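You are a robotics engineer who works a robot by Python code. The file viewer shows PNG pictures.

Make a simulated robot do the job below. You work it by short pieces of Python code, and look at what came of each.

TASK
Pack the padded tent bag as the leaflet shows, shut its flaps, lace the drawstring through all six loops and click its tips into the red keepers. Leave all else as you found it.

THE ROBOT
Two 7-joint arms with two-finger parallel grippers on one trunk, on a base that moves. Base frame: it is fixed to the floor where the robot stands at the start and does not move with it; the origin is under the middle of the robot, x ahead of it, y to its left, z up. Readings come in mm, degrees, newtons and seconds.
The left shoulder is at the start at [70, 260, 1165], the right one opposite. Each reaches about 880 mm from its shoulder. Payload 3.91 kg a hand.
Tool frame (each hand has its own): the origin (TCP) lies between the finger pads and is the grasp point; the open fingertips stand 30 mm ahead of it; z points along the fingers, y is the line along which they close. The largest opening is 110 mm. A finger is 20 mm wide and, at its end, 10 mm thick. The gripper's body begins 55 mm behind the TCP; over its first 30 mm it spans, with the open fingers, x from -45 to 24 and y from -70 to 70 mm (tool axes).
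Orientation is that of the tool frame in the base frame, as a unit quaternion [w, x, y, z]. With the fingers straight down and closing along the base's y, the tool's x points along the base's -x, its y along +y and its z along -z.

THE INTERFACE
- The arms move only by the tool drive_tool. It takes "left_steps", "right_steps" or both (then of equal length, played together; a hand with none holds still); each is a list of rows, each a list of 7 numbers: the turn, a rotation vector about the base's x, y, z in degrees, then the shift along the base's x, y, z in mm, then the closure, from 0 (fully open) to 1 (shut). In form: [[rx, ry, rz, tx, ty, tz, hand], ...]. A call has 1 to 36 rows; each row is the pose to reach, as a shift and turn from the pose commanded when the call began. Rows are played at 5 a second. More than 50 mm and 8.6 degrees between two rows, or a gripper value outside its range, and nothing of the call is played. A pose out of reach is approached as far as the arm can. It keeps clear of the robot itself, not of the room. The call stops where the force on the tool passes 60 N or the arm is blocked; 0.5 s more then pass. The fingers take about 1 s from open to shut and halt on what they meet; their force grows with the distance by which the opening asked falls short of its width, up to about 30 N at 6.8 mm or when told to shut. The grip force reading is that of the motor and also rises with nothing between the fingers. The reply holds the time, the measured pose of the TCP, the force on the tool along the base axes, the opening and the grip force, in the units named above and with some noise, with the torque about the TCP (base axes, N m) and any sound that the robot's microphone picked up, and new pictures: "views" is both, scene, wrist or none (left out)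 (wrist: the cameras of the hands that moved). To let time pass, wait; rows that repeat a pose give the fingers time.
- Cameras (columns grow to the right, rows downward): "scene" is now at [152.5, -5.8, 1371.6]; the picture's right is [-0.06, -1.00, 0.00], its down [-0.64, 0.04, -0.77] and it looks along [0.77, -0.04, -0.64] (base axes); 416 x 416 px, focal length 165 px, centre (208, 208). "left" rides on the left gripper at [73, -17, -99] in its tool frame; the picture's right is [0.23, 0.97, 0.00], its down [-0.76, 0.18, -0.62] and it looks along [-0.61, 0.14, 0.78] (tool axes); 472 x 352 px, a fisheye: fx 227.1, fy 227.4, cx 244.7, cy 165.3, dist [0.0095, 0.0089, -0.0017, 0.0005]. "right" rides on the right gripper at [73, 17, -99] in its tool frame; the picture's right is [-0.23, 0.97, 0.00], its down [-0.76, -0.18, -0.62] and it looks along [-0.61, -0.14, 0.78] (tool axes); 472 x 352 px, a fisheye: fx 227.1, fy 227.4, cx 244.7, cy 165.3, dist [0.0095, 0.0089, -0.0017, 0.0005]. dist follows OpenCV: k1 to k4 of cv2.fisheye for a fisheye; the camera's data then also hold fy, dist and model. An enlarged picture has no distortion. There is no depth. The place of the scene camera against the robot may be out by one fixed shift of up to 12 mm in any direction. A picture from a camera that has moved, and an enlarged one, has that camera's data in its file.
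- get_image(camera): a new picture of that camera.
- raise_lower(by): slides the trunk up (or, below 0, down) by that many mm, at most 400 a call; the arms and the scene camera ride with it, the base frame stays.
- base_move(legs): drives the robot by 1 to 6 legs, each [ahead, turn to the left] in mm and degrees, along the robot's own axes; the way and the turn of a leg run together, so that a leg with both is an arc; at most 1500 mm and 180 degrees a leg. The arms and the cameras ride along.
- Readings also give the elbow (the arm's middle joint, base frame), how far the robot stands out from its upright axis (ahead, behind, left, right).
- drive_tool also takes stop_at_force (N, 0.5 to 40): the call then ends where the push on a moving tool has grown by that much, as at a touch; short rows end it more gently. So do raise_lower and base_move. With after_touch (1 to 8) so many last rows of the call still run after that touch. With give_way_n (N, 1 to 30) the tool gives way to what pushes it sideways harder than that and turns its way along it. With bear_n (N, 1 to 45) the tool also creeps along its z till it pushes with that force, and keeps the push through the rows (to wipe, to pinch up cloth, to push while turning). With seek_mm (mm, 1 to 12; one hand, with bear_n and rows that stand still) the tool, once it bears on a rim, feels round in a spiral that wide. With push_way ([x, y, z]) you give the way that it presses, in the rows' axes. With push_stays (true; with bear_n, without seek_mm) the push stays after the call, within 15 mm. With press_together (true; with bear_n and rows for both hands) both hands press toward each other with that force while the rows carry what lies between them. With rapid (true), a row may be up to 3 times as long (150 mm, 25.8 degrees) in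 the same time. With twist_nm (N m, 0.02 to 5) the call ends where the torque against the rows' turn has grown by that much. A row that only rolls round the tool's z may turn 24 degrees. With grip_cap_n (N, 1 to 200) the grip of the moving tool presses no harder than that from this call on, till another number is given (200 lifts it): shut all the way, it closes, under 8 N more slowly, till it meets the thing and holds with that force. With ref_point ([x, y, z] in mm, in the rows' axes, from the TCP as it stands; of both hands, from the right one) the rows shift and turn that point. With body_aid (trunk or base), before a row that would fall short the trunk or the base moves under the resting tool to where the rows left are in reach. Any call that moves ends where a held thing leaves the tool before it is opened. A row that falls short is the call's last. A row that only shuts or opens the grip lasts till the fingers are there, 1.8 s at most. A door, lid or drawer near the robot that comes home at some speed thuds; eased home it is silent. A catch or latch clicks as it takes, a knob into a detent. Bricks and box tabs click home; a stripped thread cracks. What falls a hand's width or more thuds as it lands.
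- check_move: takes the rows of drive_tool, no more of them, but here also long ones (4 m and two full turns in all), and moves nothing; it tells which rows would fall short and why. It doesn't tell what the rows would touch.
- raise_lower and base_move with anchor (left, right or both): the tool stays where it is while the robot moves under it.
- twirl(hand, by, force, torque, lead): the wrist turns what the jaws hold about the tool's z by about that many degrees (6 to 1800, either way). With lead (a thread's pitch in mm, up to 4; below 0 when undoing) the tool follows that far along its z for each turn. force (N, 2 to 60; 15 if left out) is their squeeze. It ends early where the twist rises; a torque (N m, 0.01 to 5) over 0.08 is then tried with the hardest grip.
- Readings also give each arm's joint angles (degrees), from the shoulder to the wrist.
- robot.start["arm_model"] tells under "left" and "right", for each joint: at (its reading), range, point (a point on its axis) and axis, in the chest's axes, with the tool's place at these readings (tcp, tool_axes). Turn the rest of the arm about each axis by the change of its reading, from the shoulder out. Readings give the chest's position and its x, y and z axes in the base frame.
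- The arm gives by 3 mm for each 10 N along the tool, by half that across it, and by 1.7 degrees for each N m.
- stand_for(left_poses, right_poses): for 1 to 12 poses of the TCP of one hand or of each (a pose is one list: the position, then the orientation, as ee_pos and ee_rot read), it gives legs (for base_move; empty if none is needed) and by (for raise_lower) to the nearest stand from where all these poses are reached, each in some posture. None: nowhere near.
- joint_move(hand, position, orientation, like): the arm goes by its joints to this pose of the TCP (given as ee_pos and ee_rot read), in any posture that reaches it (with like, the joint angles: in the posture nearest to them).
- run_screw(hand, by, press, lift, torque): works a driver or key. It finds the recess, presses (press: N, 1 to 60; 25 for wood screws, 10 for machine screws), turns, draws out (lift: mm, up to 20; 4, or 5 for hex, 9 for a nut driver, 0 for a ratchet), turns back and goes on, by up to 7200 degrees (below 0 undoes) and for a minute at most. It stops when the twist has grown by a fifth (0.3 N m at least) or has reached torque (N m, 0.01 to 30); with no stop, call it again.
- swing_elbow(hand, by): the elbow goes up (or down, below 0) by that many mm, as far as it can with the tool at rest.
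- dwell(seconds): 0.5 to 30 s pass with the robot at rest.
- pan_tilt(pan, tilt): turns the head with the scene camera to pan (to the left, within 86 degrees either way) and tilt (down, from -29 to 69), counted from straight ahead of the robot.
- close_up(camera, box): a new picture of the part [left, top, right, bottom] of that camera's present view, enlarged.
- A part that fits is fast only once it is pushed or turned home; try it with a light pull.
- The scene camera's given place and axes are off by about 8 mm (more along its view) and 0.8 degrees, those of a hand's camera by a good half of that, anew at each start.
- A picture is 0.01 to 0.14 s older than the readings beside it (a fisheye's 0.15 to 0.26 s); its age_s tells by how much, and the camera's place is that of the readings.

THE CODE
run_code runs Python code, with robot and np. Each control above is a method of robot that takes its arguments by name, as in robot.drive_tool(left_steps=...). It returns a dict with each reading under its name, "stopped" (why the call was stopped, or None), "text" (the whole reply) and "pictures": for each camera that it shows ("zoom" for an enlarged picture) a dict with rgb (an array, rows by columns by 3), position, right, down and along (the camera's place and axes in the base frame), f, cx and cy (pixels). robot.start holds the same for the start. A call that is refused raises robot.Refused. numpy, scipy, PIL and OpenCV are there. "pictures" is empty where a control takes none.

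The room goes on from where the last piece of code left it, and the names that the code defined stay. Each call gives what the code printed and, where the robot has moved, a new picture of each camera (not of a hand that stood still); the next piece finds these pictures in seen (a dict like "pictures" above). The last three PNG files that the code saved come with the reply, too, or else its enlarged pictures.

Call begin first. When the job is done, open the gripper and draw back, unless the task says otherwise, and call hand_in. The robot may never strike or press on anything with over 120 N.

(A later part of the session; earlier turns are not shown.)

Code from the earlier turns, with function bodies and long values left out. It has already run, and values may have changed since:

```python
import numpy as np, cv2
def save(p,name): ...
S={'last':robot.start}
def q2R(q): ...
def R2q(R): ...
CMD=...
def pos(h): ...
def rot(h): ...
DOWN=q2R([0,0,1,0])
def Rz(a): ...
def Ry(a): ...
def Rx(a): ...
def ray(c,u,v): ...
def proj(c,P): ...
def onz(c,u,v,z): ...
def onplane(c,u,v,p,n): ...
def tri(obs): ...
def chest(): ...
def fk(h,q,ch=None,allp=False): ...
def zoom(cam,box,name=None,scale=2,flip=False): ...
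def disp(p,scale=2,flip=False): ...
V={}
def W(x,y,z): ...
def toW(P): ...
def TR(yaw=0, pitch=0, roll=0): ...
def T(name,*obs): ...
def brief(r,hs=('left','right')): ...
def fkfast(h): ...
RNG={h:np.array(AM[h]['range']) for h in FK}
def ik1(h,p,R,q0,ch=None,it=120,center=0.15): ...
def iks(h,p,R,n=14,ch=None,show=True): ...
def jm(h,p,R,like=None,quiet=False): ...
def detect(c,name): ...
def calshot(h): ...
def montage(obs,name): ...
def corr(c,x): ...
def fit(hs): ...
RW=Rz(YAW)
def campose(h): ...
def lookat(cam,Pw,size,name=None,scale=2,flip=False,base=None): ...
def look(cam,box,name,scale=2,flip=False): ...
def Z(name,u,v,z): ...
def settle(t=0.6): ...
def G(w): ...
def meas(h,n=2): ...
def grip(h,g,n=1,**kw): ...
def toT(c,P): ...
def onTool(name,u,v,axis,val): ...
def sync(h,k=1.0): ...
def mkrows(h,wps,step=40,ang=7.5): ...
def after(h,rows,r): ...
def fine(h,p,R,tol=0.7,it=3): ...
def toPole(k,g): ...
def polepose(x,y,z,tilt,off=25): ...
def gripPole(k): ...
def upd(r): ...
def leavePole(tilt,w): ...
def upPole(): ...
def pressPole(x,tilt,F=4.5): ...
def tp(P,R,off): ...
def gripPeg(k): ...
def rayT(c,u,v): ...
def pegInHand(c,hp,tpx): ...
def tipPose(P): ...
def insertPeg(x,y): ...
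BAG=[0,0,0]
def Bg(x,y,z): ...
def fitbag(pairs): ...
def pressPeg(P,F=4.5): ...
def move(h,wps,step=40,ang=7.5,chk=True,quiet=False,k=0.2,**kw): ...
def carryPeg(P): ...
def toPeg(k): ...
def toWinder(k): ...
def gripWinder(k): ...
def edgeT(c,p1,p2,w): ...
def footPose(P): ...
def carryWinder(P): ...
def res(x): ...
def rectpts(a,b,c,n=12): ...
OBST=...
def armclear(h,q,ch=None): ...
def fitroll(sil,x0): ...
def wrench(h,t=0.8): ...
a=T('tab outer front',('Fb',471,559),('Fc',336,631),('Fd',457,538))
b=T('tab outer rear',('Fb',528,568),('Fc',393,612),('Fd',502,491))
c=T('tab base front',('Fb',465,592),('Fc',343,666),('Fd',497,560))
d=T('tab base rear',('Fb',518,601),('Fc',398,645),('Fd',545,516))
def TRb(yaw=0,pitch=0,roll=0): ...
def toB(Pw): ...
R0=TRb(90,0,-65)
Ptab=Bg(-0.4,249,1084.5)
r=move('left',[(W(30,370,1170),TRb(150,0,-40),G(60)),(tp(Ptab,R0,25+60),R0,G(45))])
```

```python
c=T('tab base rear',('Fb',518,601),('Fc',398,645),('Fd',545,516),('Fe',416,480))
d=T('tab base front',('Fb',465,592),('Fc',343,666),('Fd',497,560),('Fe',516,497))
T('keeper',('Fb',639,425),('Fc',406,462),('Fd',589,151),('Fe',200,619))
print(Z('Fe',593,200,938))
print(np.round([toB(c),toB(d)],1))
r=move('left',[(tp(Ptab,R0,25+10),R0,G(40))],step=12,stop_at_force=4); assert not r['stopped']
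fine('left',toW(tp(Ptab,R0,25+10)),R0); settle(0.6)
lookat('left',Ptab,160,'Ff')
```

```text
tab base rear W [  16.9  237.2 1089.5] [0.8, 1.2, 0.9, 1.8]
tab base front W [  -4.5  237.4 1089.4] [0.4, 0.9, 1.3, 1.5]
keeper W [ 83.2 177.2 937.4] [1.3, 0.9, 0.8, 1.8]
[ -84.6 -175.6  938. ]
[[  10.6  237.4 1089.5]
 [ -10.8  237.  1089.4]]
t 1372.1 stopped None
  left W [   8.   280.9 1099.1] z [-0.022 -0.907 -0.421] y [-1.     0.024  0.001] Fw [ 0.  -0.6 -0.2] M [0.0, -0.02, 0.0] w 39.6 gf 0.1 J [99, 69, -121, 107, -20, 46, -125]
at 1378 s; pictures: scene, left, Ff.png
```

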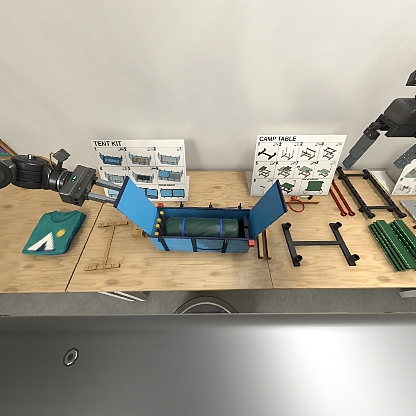

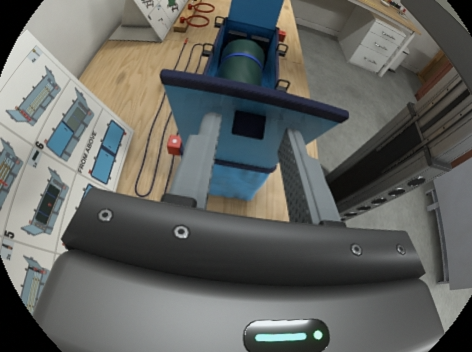

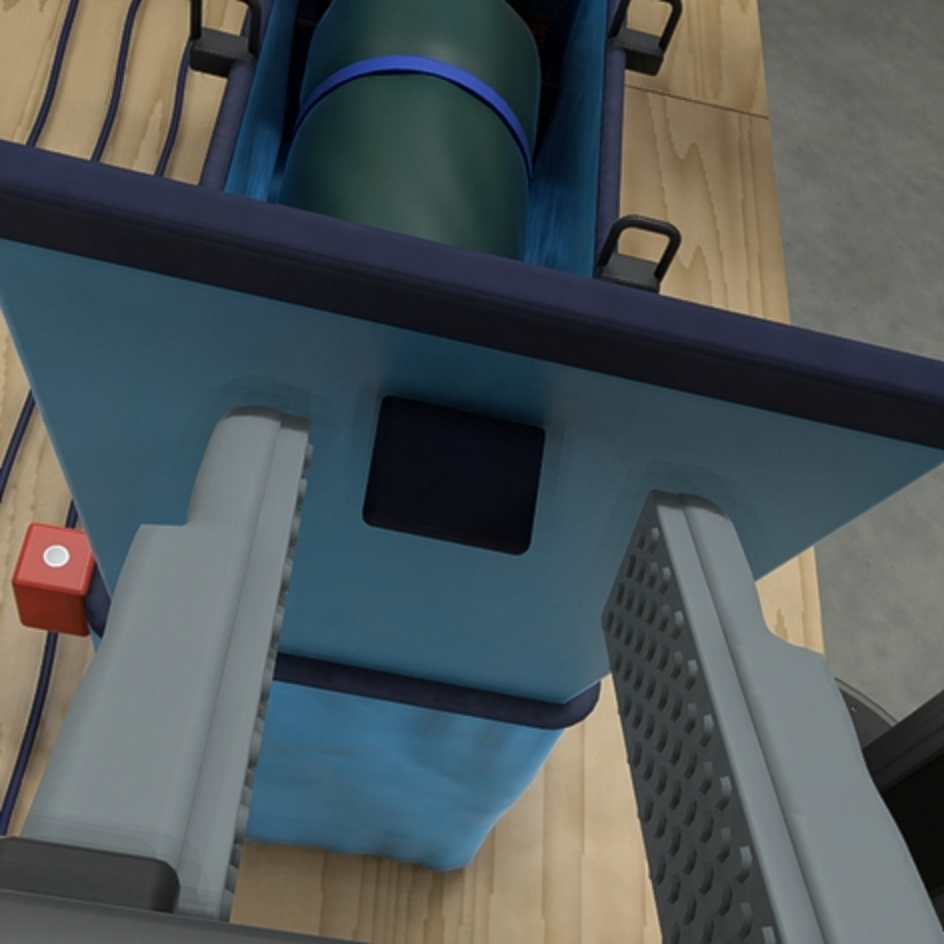

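```python
r=move('left',[(tp(Ptab,R0,25),R0,G(32))],step=5,stop_at_force=4); assert not r['stopped']
fine('left',toW(tp(Ptab,R0,25)),R0,it=1)
w0=wrench('left'); print(w0)
r=grip('left',1.0,6,grip_cap_n=4)
print(wrench('left'))
lookat('left',Ptab,160,'Fg')
```

```text
t 1379.3 stopped None
  left W [   7.1  271.1 1096.1] z [-0.024 -0.908 -0.419] y [-1.     0.026  0.001] Fw [-0.7 -0.3 -0.3] M [0.02, 0.03, -0.03] w 31.5 gf 0.1 J [98, 68, -120, 108, -19, 45, -124]
(array([ 1.1,  0.7, -0.4]), array([ 0.02, -0.02, -0.01]))
t 1385.0 stopped None
  left W [   7.7  272.  1093.7] z [-0.02  -0.904 -0.426] y [-1.     0.023 -0.002] Fw [ 2.7 -0.2  1.8] M [0.0, -0.05, 0.05] w 21.8 gf 3.1 J [98, 69, -120, 108, -19, 44, -125]
(array([ 2.4, -0.1,  0.4]), array([ 0.  , -0.06,  0.06]))
at 1386 s; pictures: scene, left, Fg.png
```

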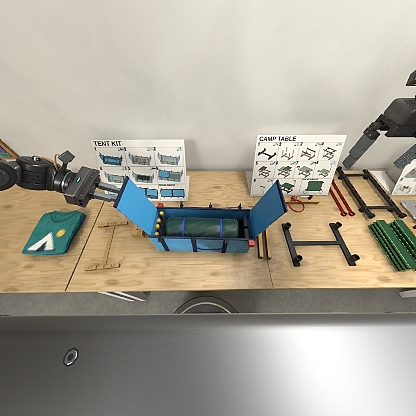

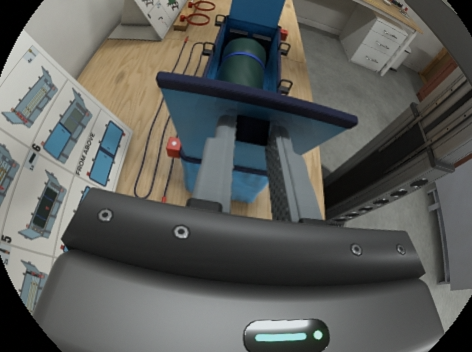

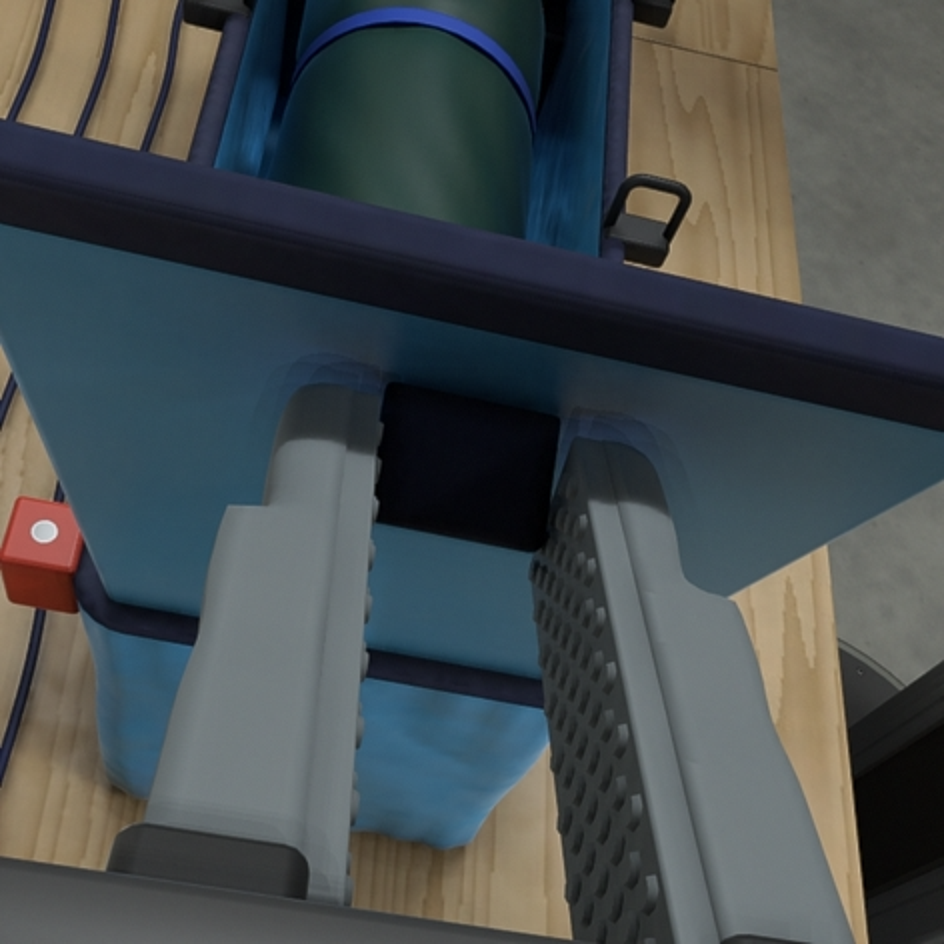

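```python
HG=np.array([0,192,930.]); P0=toB(toW(CMD['left']['p']+CMD['left']['R'].apply([0,0,25])))+[0.5,0,0]
print(P0)
def arcpose(phi,HG,P0,sgn=1,yaw=90,r0=-65,kk=0.65,dP=np.zeros(3)):
    P=HG+Rx(sgn*phi).apply(P0-HG)+dP; R=TRb(yaw,0,r0+sgn*kk*phi)
    return tp(Bg(*P),R,25),R,None
phi=0
for nxt in (10,22,34):
    r=move('left',[arcpose(p,HG,P0) for p in np.linspace(phi,nxt,5)[1:]],quiet=True,stop_at_force=7); assert not r['stopped']
    phi=nxt; F,M=wrench('left'); u=Rx(phi).apply(P0-HG); u/=np.linalg.norm(u)
    print(phi,F,M,'radial',round(F@u,1),'tang',round(F@np.cross([1,0,0],u),1),'w',S['last']['left_width'])
look('left',[165,50,345,230],'Fh')
```

```text
[   0.1  249.  1084.5]
10 [ 0.2 -0.5  0.8] [-0.02 -0.02 -0.05] radial 0.7 tang 0.6 w 21.9
22 [-0.9  0.5 -0.4] [ 0.01  0.03 -0.03] radial -0.4 tang -0.5 w 21.8
34 [-1.2  0.4 -3.6] [ 0.09  0.03 -0.05] radial -3.6 tang 0.5 w 21.9
at 1394 s; pictures: scene, left, Fh.png
```

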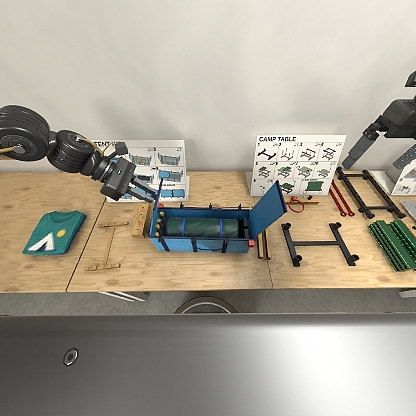

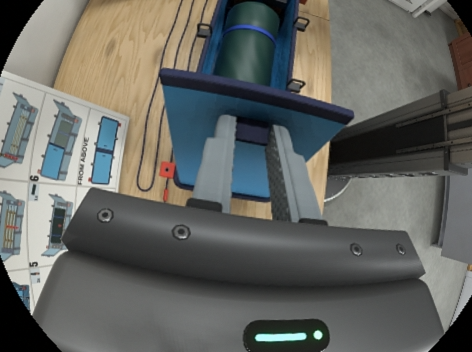

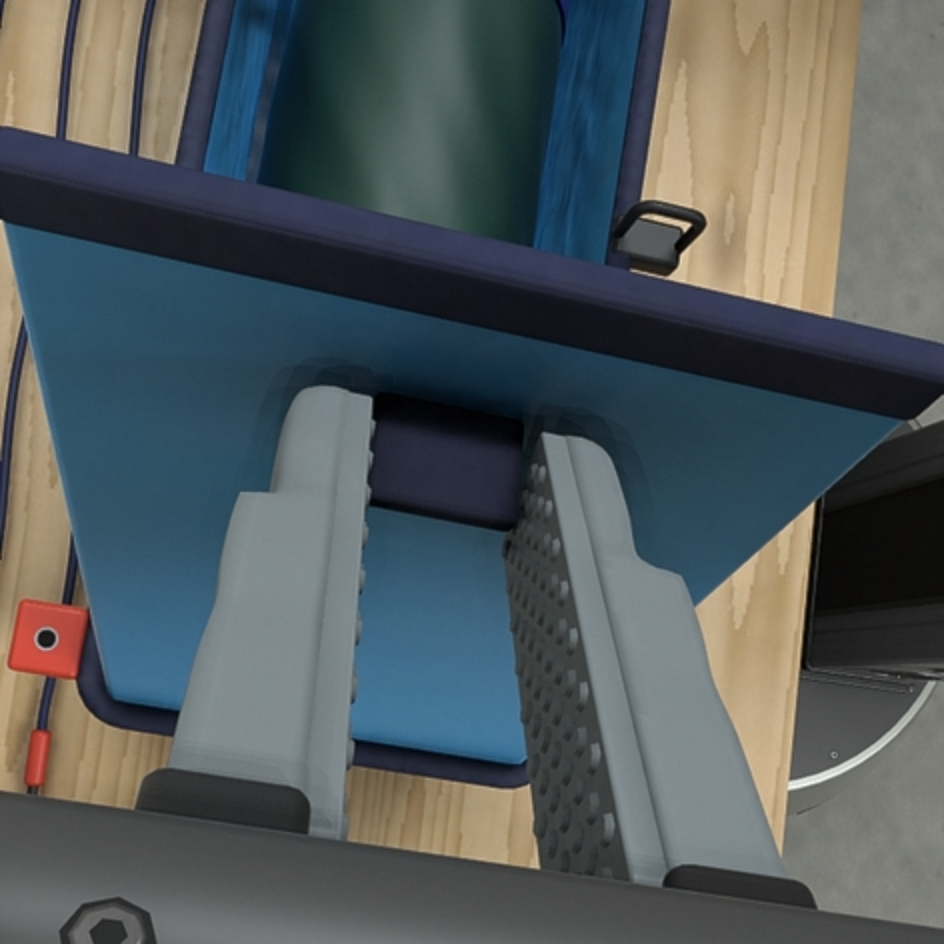

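```python
dr=-1.2; dx=-0.3
def arcgo(h,phi0,phis,HG,P0,sgn,yaw,r0,dr,dx,kk=0.65,stop=7):
    phi=phi0
    for nxt in phis:
        wp=[]
        for p in np.linspace(phi,nxt,4)[1:]:
            u=Rx(sgn*p).apply(P0-HG); u/=np.linalg.norm(u)
            wp.append(arcpose(p,HG,P0,sgn,yaw,r0,kk,u*dr+[dx,0,0]))
        r=move(h,wp,quiet=True,stop_at_force=stop); assert not r['stopped']
        phi=nxt; F,M=wrench(h); u=Rx(sgn*phi).apply(P0-HG); u/=np.linalg.norm(u)
        print(phi,F,'radial',round(F@u,1),'tang',round(F@np.cross([sgn,0,0],u),1),'w',S['last'][h+'_width'],'dr',round(dr,1),'tipB',np.round(toB(toW(pos(h)+rot(h).apply([0,0,25]))),1))
        dr+=0.35*(F@u); dx+=0.2*F[0]
        if F@np.cross([sgn,0,0],u)<-2.5: print('resists'); break
    return phi,dr,dx
phi,dr,dx=arcgo('left',phi,[43,52,61,70,79,88,95],HG,P0,1,90,-65,dr,dx)
look('left',[145,30,365,250],'Fh')
```

```text
43 [ 1.7 -1.9  2.2] radial 2.8 tang 0.9 w 21.8 dr -1.2 tipB [  -0.6  129.4 1081.1]
52 [-0.4  0.7 -1.2] radial -1.4 tang 0.0 w 21.8 dr -0.2 tipB [  -1.2  104.  1067.9]
61 [-3.   0.3 -0.4] radial -0.5 tang 0.0 w 22.0 dr -0.7 tipB [  -0.7   85.2 1053.5]
70 [-2.3 -0.8  0.1] radial 0.7 tang 0.4 w 22.1 dr -0.9 tipB [  -0.6   66.7 1036.4]
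79 [-0.8  0.3  0.4] radial -0.0 tang -0.5 w 22.0 dr -0.7 tipB [  -0.3   52.  1014.9]
88 [-0.7 -1.4  0.8] radial 1.6 tang -0.2 w 22.0 dr -0.7 tipB [ -0.7  39.6 992.1]
95 [2.2 0.1 0. ] radial -0.1 tang -0.0 w 22.0 dr -0.1 tipB [ -1.   34.6 973. ]
at 1411 s; pictures: scene, left, Fh.png
```

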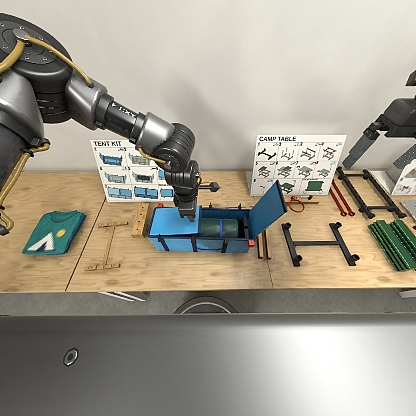

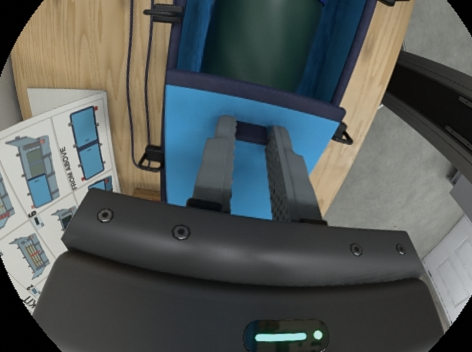

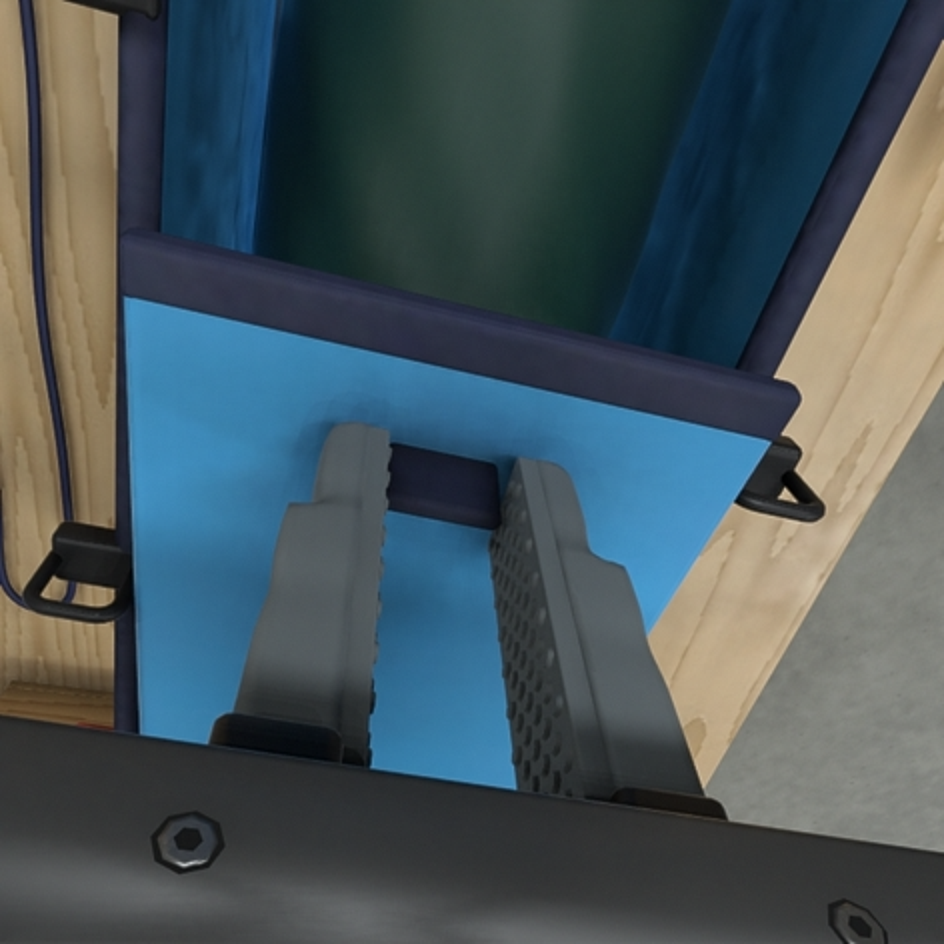

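```python
phi,dr,dx=arcgo('left',phi,[99,102,104,105.5,107,108.5],HG,P0,1,90,-65,dr,dx,stop=8)
look('left',[145,30,365,250],'Fh')
```

```text
99 [ 2.1  1.6 -0.2] radial -1.6 tang -0.1 w 22.1 dr -0.1 tipB [ -0.5  31.6 960.9]
102 [-1.5  1.9 -0.2] radial -1.9 tang -0.1 w 22.0 dr -0.7 tipB [ -1.2  29.2 954.1]
104 [-2.4 -0.9  2.5] radial 1.2 tang -2.4 w 22.0 dr -1.4 tipB [  0.1  28.8 948.5]
105.5 [0.6 0.1 3.4] radial 0.2 tang -3.4 w 22.0 dr -1.0 tipB [ -0.7  29.8 945.9]
resists
at 1418 s; pictures: scene, left, Fh.png
```

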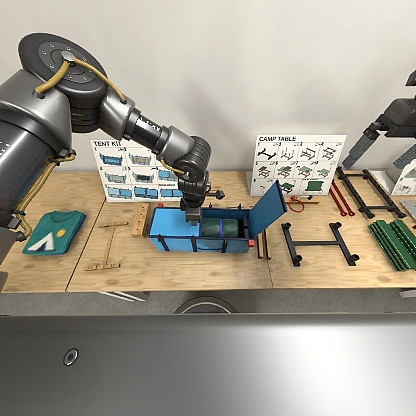

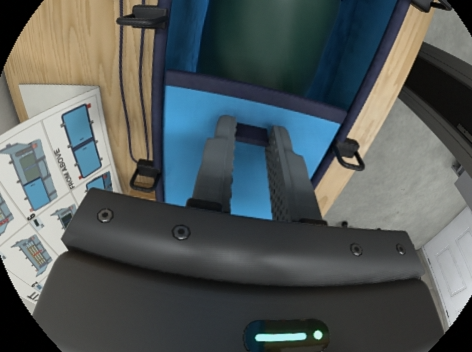

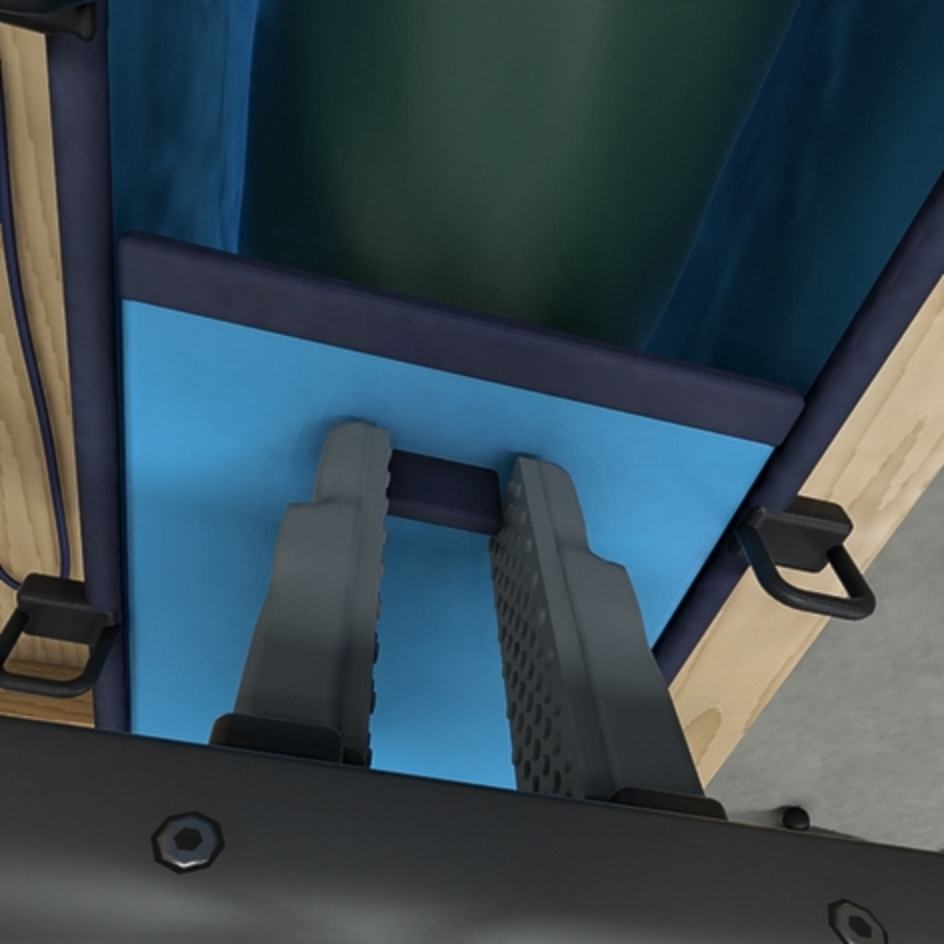

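```python
r=grip('left',G(40),4,grip_cap_n=200)
p=meas('left')
r=move('left',[(W(p[0],p[1],p[2]+40),None,None),(W(0,60,1080),TRb(90,0,0),G(80))]); assert not r['stopped']
settle(0.6)
look('left',[100,0,400,300],'Fi')
for roll in (65,0):
    for yaw in (270,90):
        print(yaw,roll); P=Bg(0,-249,1084.5) if roll else Bg(0,-29,946); o=iks('right',tp(P,TRb(yaw,0,roll),25),TRb(yaw,0,roll))
print(S['last']['right_joint angles'])
```

```text
t 1419.0 stopped None
  left W [  0.3  28.3 967.9] z [ 0.003  0.058 -0.998] y [-1.     0.024 -0.002] Fw [ 0.6 -0.8  0.6] M [-0.04, 0.02, -0.06] w 39.7 gf 0.0 J [103, -4, -126, 103, -55, 6, -78]
t 1421.3 stopped None
  left W [   1.6   58.5 1079.9] z [ 0.003 -0.    -1.   ] y [-1.     0.025 -0.003] Fw [0.9 0.5 0.7] M [0.0, 0.04, -0.02] w 79.9 gf 0.0 J [116, 7, -119, 113, -57, 14, -78]
270 65
    [  52   70  -57  114  -44   34 -128] margin 30 elbowW [-243. -617. 1228.]
    [  67   72  -79  114  -34   35 -126] margin 30 elbowW [-238. -622. 1261.]
    [ -58  126   11  115   22   36 -112] margin 8 elbowW [-165. -572. 1408.]
90 65
    [ 46  68 -49 113 -49  33  51] margin 31 elbowW [-244. -614. 1214.]
    [ 66  72 -77 114 -35  35  54] margin 30 elbowW [-239. -621. 1258.]
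    [-58 125  12 115  20  36  67] margin 8 elbowW [-168. -575. 1405.]
270 0
    [  95    0 -114  100  -66    1  -79] margin 18 elbowW [   1. -243. 1333.]
90 0
    [  95    0 -113  100  -67    1  101] margin 17 elbowW [   2. -244. 1330.]
[150.2, 48.6, -133.9, 117.0, -79.5, 34.7, -33.1]
at 1422 s; pictures: scene, left, Fi.png
```

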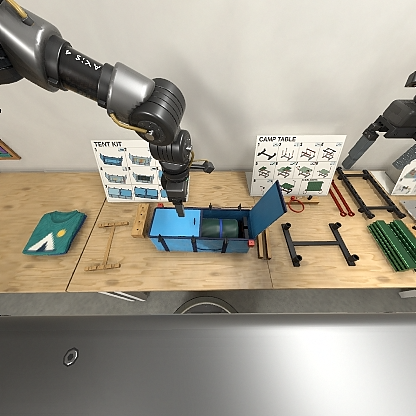

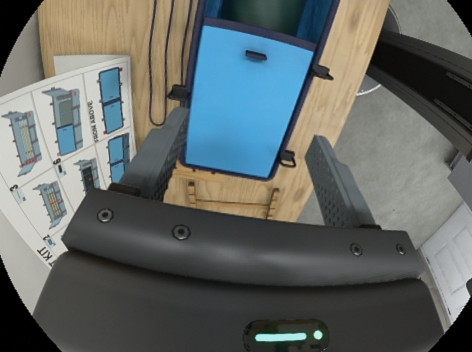

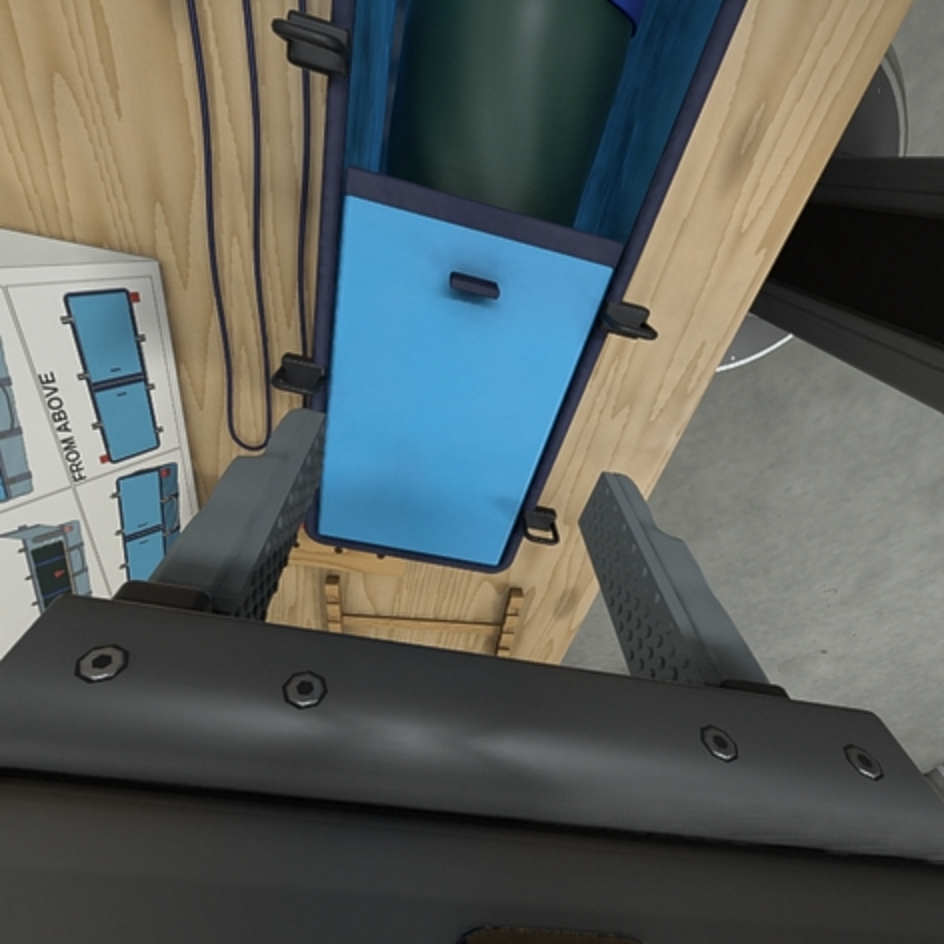

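```python
r=move('left',[(W(0,-10,1090),TRb(90,0,-35),None)]); assert not r['stopped']
settle(0.6); lookat('left',(0,-150,880),180,'Fj')
r=move('left',[(W(0,200,1120),TRb(120,0,-20),None),(W(0,300,1130),TRb(150,0,-20),None)]); assert not r['stopped']
R1=TRb(270,0,65); PtabR=Bg(0,-249,1084.5)
sync('right')
r=move('right',[(W(-15,-400,1200),TRb(215,0,30),G(70)),(tp(PtabR,R1,25+75),R1,G(45))]); assert not r['stopped']
print(armclear('right',r['right_joint angles']))
fine('right',toW(tp(PtabR,R1,25+65)),R1); settle(0.6)
lookat('right',PtabR,200,'Ga')
```

```text
t 1423.4 stopped None
  left W [  -0.9   -8.4 1089.9] z [-0.014 -0.573 -0.82 ] y [-1.     0.022  0.002] Fw [-0.2 -0.1 -0.3] M [0.03, -0.01, 0.03] w 79.9 gf 0.1 J [104, 22, -112, 116, -35, 3, -86]
t 1426.6 stopped None
  left W [  -1.   299.7 1129.8] z [-0.011 -0.339 -0.941] y [-0.519 -0.802  0.295] Fw [ 0.2 -1.   0.9] M [0.03, 0.01, 0.02] w 79.9 gf 0.0 J [123, 56, -123, 120, -59, 23, -57]
t 1430.0 stopped None
  right W [  -7.5 -338.5 1128.4] z [ 0.028  0.907 -0.42 ] y [ 1.    -0.029  0.003] Fw [ 0.2  0.4 -0.4] M [-0.02, -0.01, -0.01] w 44.5 gf 0.1 J [110, 77, -127, 110, -24, 48, -124]
{'flapL': 574, 'flapR': 165, 'leafL': 587, 'leafR': 330, 'bag': 318}
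at 1436 s; pictures: scene, right, left, Fj.png, Ga.png
```

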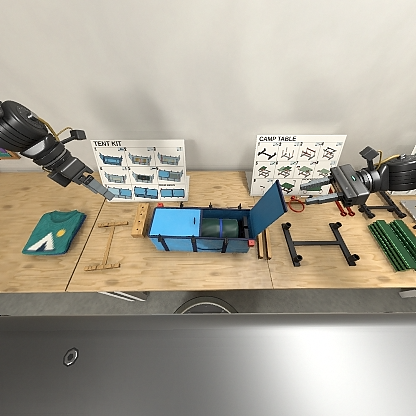

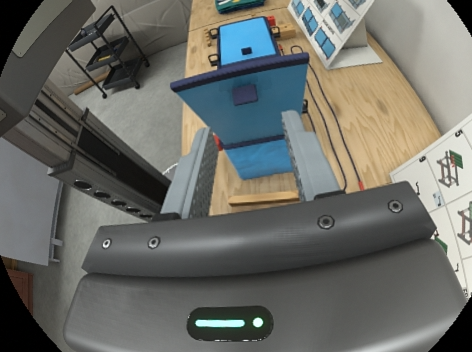

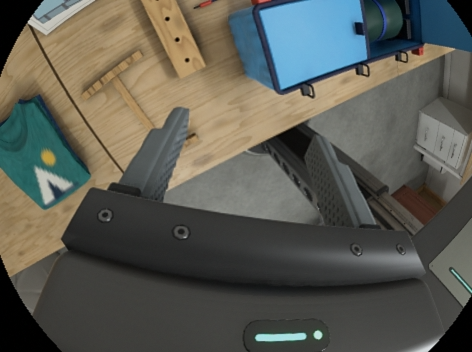

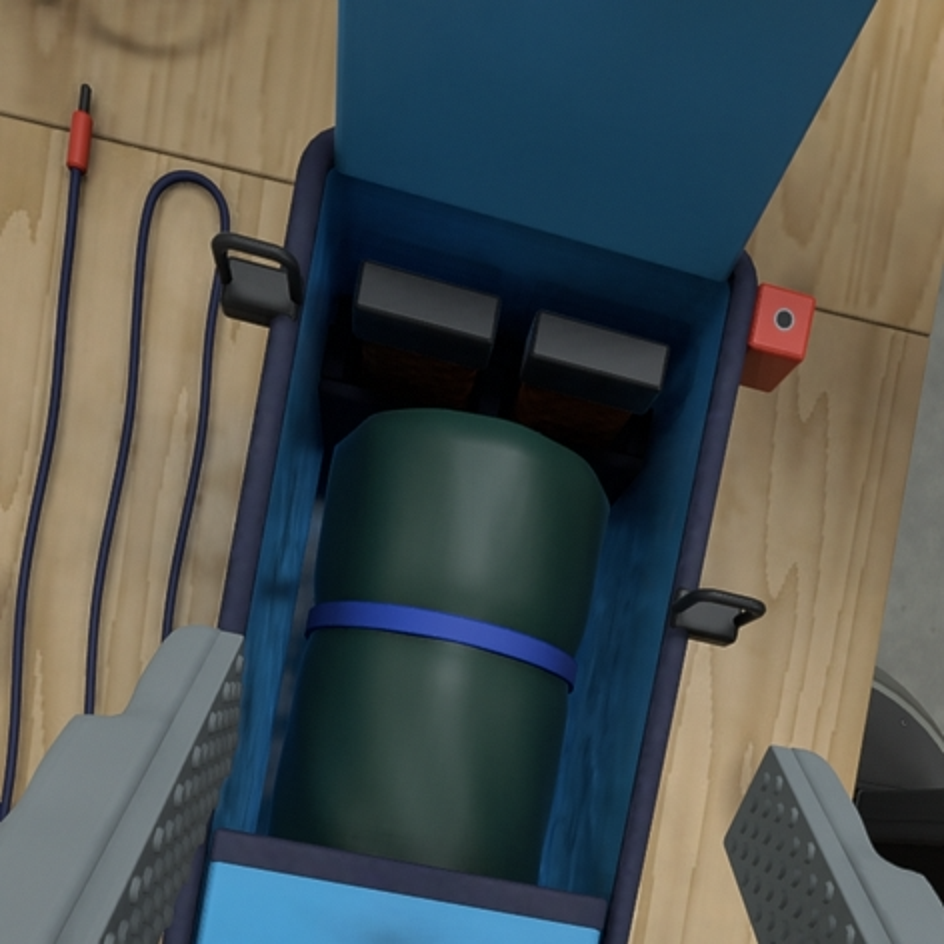

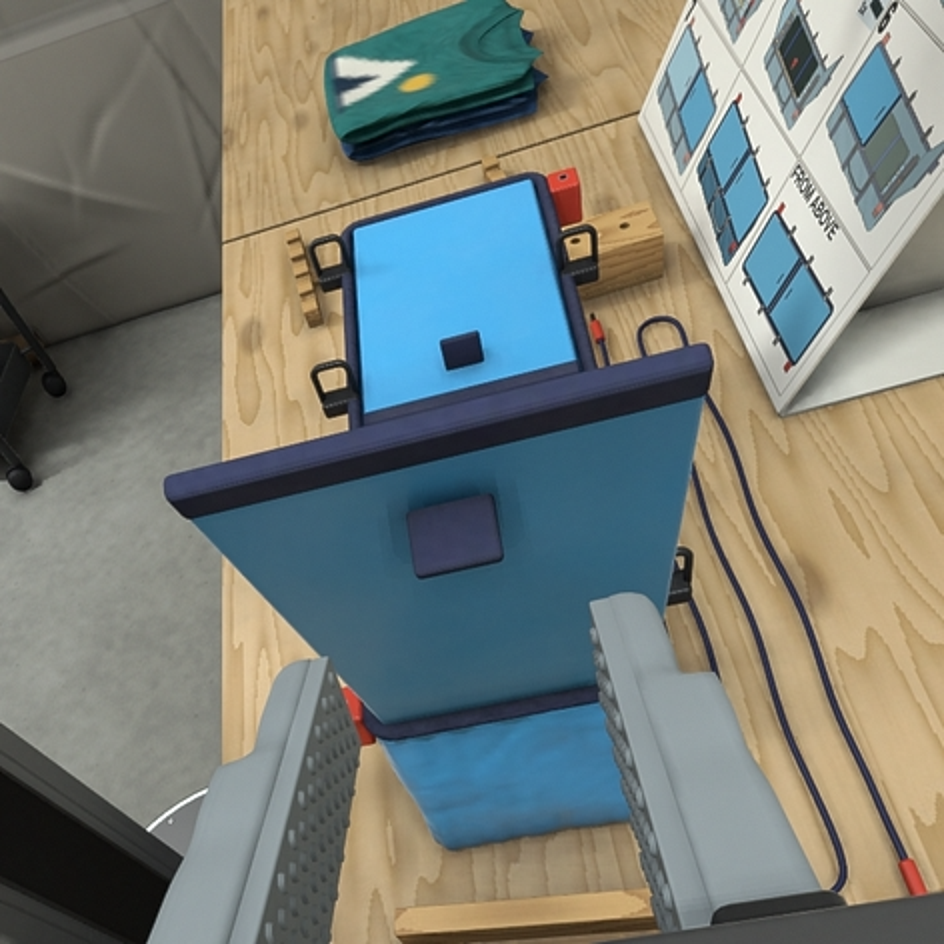

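```python
print('pred',[np.round(proj(V['Ga'],W(*Bg(x,y,z)))) for x,y,z in [(-10.8,-237.2,1089.5),(10.8,-237.2,1089.5),(-10.8,-252.5,1083.7),(10.8,-252.5,1083.7)]])
print(toB(Z('Ga',407,510,1089.5)),toB(Z('Ga',494,492,1089.5)),toB(Z('Ga',563,177,937.5)),toB(Z('Fj',784,319,937.5)))
r=move('right',[(tp(PtabR,R1,25+14),R1,G(40))],step=12,stop_at_force=4); assert not r['stopped']
fine('right',toW(tp(PtabR,R1,25+14)),R1); settle(0.6)
lookat('right',PtabR,160,'Gb')
print('pred',[np.round(proj(V['Gb'],W(*Bg(x,y,z)))) for x,y,z in [(-10.8,-237.2,1089.5),(10.8,-237.2,1089.5),(-10.8,-252.5,1083.7),(10.8,-252.5,1083.7)]])
```

```text
pred [array([415., 505.]), array([503., 483.]), array([426., 569.]), array([516., 548.])]
[ -12.77402213 -238.29954754 1089.5       ] [   8.25974073 -239.36763917 1089.5       ] [ 77.87571179 175.82691351 937.5       ] [ -78.89438492 -179.05372386  937.5       ]
t 1438.9 stopped None
  right W [  -6.7 -283.9 1098.8] z [ 0.026  0.908 -0.419] y [ 1.    -0.029 -0.   ] Fw [-0.   0.4  0. ] M [0.03, -0.04, -0.01] w 39.8 gf 0.0 J [102, 72, -125, 114, -15, 39, -121]
pred [array([373., 445.]), array([529., 410.]), array([392., 561.]), array([551., 528.])]
at 1445 s; pictures: scene, right, Gb.png
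```

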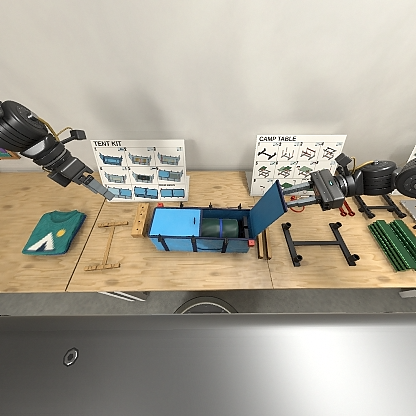

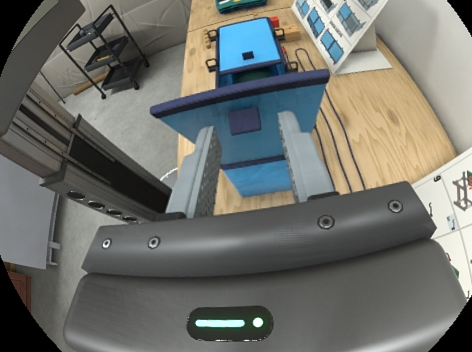

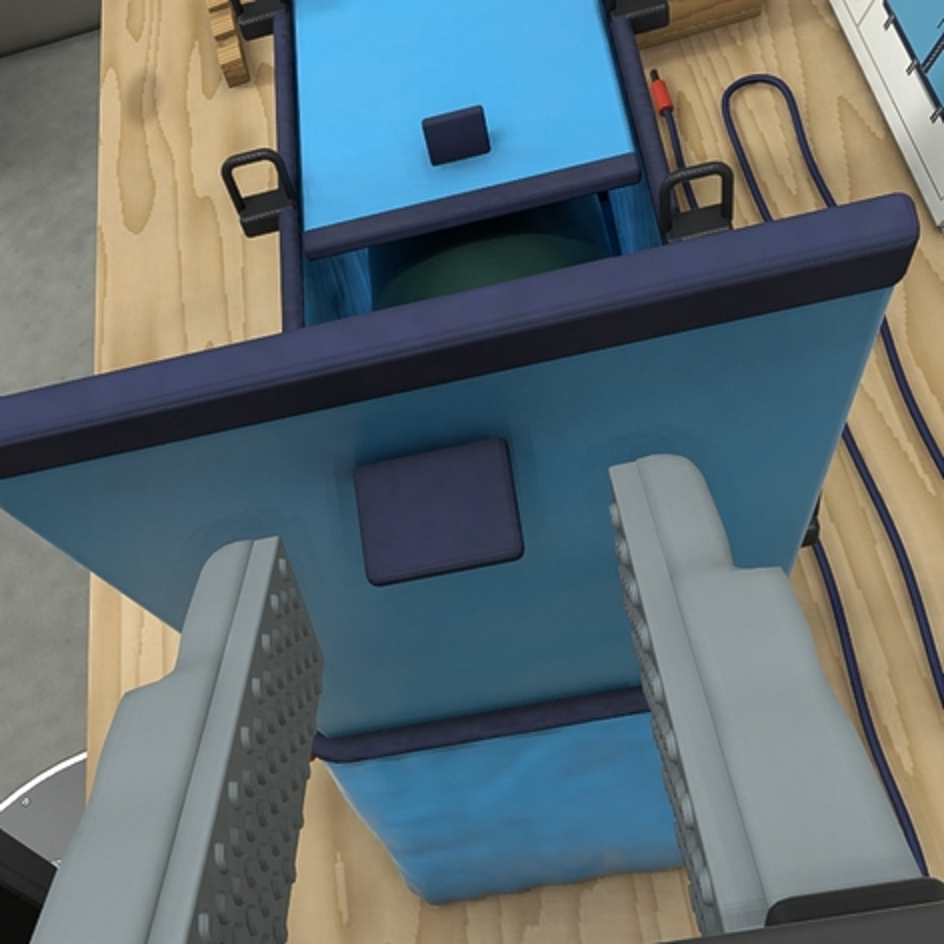

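```python
print(toB(Z('Gb',353,466,1089.5)),toB(Z('Gb',507,434,1089.5)))
PtabR=Bg(-2.2,-251,1084)
r=move('right',[(tp(PtabR,R1,25),R1,G(32))],step=5,stop_at_force=4); assert not r['stopped']
fine('right',toW(tp(PtabR,R1,25)),R1,it=1)
print(wrench('right'))
r=grip('right',1.0,6,grip_cap_n=4)
F,M=wrench('right'); print(F,M)
assert 19<S['last']['right_width']<24
HGr=np.array([-2,-193.5,930.]); P0r=toB(toW(CMD['right']['p']+CMD['right']['R'].apply([0,0,25]))); print(P0r)
phi,dr,dx=arcgo('right',0,[9,18,27,36],HGr,P0r,-1,270,65,0,0.2*F[0])
look('right',[140,40,340,240],'Gc')
```

```text
[ -13.73068414 -240.02430775 1089.5       ] [   7.38786396 -240.49006105 1089.5       ]
t 1446.1 stopped None
  right W [ -10.5 -273.1 1094. ] z [ 0.021  0.908 -0.419] y [ 1.    -0.022  0.001] Fw [-0.4  0.5 -0.1] M [0.01, -0.02, -0.04] w 31.7 gf 0.1 J [101, 71, -125, 115, -14, 37, -121]
(array([-0.1, -0.7,  0.2]), array([ 0.02, -0.01, -0.02]))
t 1451.9 stopped None
  right W [  -7.2 -274.1 1095.5] z [ 0.023  0.905 -0.425] y [ 1.    -0.026 -0.002] Fw [-2.7 -0.6 -0.8] M [0.01, 0.04, 0.04] w 22.2 gf 3.1 J [101, 70, -125, 115, -15, 37, -121]
[-2.9  0.3  1.3] [-0.04  0.04  0.06]
[  -2.2 -251.  1084. ]
9 [-1.   0.6 -3.4] radial -3.5 tang -0.1 w 22.2 dr 0 tipB [  -0.3 -225.4 1093.2]
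18 [2.8 0.  3.6] radial 3.6 tang 0.2 w 22.1 dr -1.2 tipB [  -0.8 -202.2 1093.6]
27 [ 2.6  0.  -1. ] radial -1.0 tang 0.1 w 22.1 dr 0.1 tipB [  -1.2 -175.4 1092.8]
36 [ 1.9 -0.2  0.8] radial 0.7 tang -0.4 w 22.2 dr -0.3 tipB [  -2.3 -150.3 1088.7]
at 1462 s; pictures: scene, right, Gc.png
```

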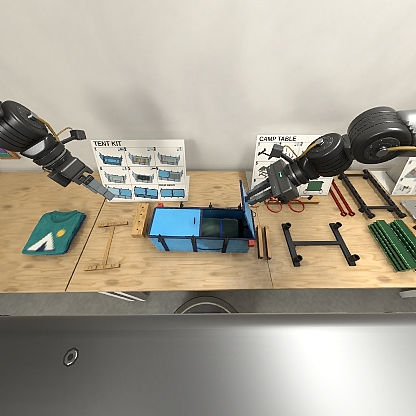

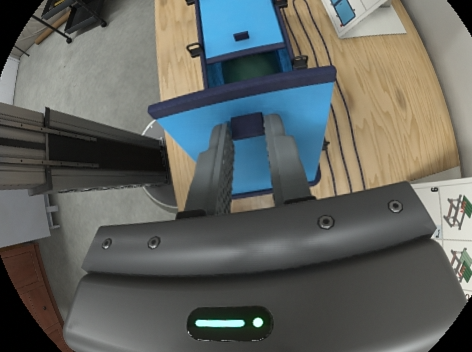

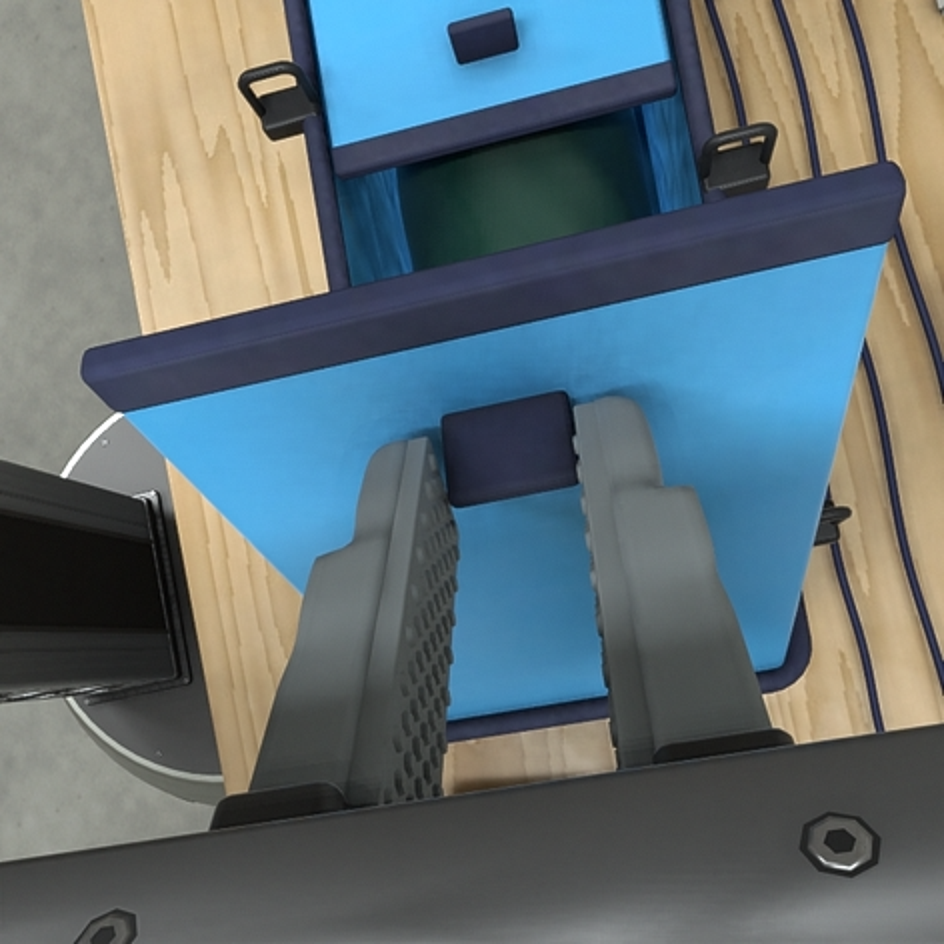

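```python
phi,dr,dx=arcgo('right',phi,[45,54,63,72,81,89,95,99,101.5,103,104.5,106,107.5],HGr,P0r,-1,270,65,dr,dx,stop=8)
look('right',[130,30,350,250],'Gc')
```

```text
45 [-2.1 -1.2 -2.6] radial -2.9 tang -0.0 w 22.1 dr -0.0 tipB [  -1.1 -125.5 1080. ]
54 [-0.7  2.5  3. ] radial 3.9 tang 0.4 w 22.2 dr -1.0 tipB [  -0.8 -103.3 1067.3]
63 [2.9 0.9 0. ] radial 0.6 tang 0.7 w 22.2 dr 0.3 tipB [  -0.7  -81.8 1050.8]
72 [-0.4  0.2  0.3] radial 0.3 tang -0.1 w 22.2 dr 0.5 tipB [  -0.1  -64.1 1032.1]
81 [ 2.6 -0.2 -0.5] radial -0.4 tang 0.3 w 22.2 dr 0.6 tipB [  -0.7  -50.7 1010.3]
89 [-1.7 -1.3 -0.3] radial -1.3 tang -0.2 w 22.1 dr 0.5 tipB [ -1.1 -40.3 990.7]
95 [3.  0.3 0.2] radial 0.3 tang -0.1 w 22.1 dr 0.0 tipB [  0.1 -34.4 973.9]
99 [ 2.3 -1.4 -0.3] radial -1.4 tang 0.0 w 22.2 dr 0.2 tipB [ -0.5 -32.6 962.3]
101.5 [-0.5  1.4 -0.9] radial 1.2 tang 1.1 w 22.2 dr -0.4 tipB [ -1.  -30.9 955.6]
103 [-0.1 -0.4  0.3] radial -0.4 tang -0.3 w 22.1 dr 0.1 tipB [ -1.1 -31.3 951.8]
104.5 [-0.5 -0.9  5.3] radial -0.3 tang -5.4 w 22.2 dr -0.0 tipB [  0.6 -29.9 949.7]
resists
at 1486 s; pictures: scene, right, Gc.png
```

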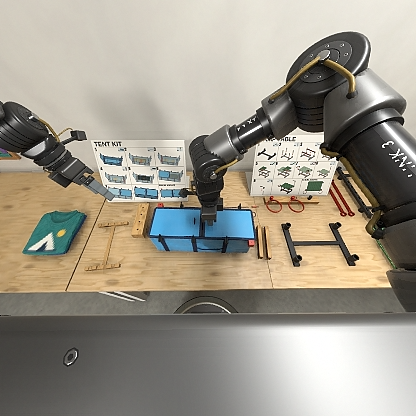

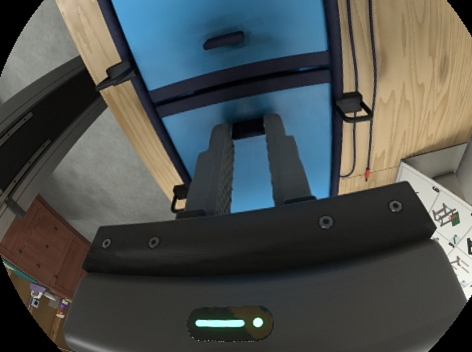

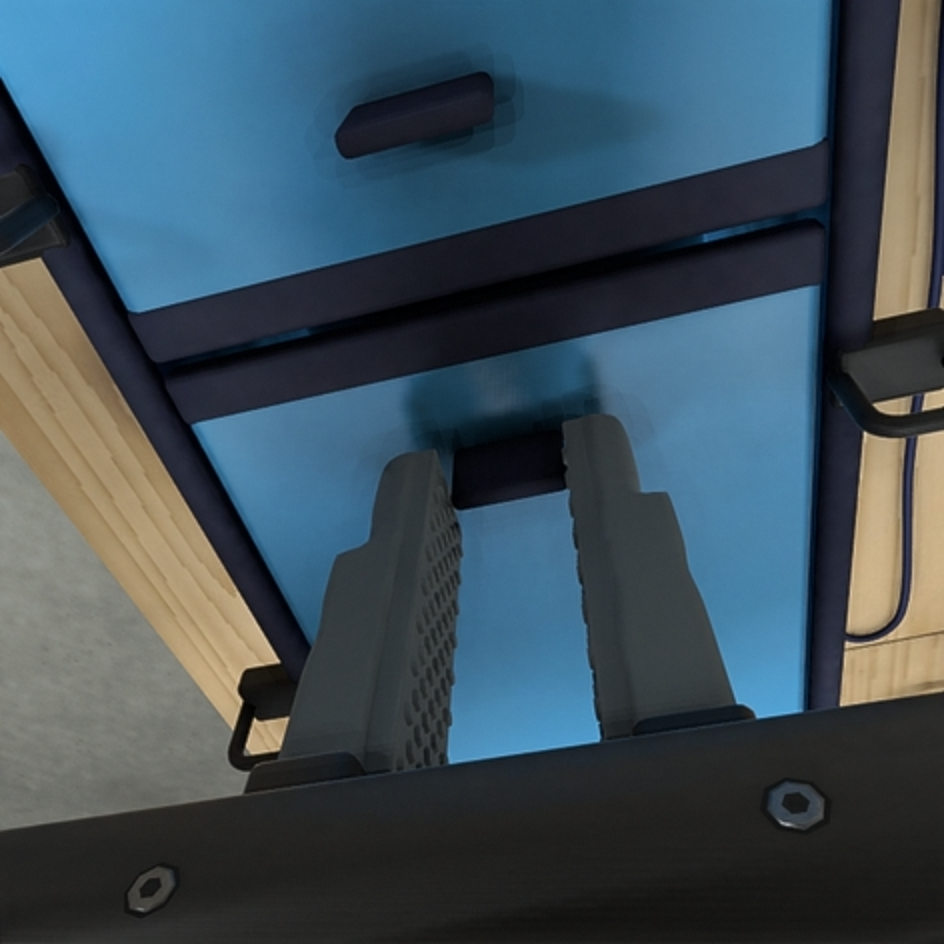

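```python
r=grip('right',G(40),4,grip_cap_n=200)
p=meas('right')
r=move('right',[(W(p[0],p[1],p[2]+50),None,None),(W(0,-200,1090),TRb(270,0,40),G(109))]); assert not r['stopped']
settle(0.8)
lookat('right',(0,-20,935),260,'Ha')
r=move('right',[(W(0,-290,1010),TRb(270,0,70),None)]); assert not r['stopped']
settle(0.8)
lookat('right',(0,-100,940),230,'Hb')
```

```text
t 1488.0 stopped None
  right W [  0.4 -28.3 974.5] z [-0.004 -0.048 -0.999] y [ 1.    -0.028 -0.003] Fw [-0.4 -0.6 -0.1] M [0.01, 0.0, -0.01] w 39.8 gf 0.2 J [103, -6, -125, 101, -54, 8, -74]
t 1491.3 stopped None
  right W [   0.4 -200.3 1088.5] z [ 0.018  0.641 -0.767] y [ 1.    -0.024  0.004] Fw [-0.7  0.2 -0.6] M [-0.03, 0.02, 0.0] w 109.5 gf 0.1 J [108, 54, -121, 123, -33, 13, -107]
t 1493.7 stopped None
  right W [   0.8 -289.8 1010.2] z [ 0.017  0.938 -0.346] y [ 1.    -0.019 -0.003] Fw [-0.3  0.6  0.5] M [-0.03, -0.03, 0.01] w 109.5 gf 0.1 J [82, 66, -122, 102, -4, 44, -129]
at 1494 s; pictures: scene, right, Ha.png, Hb.png
```

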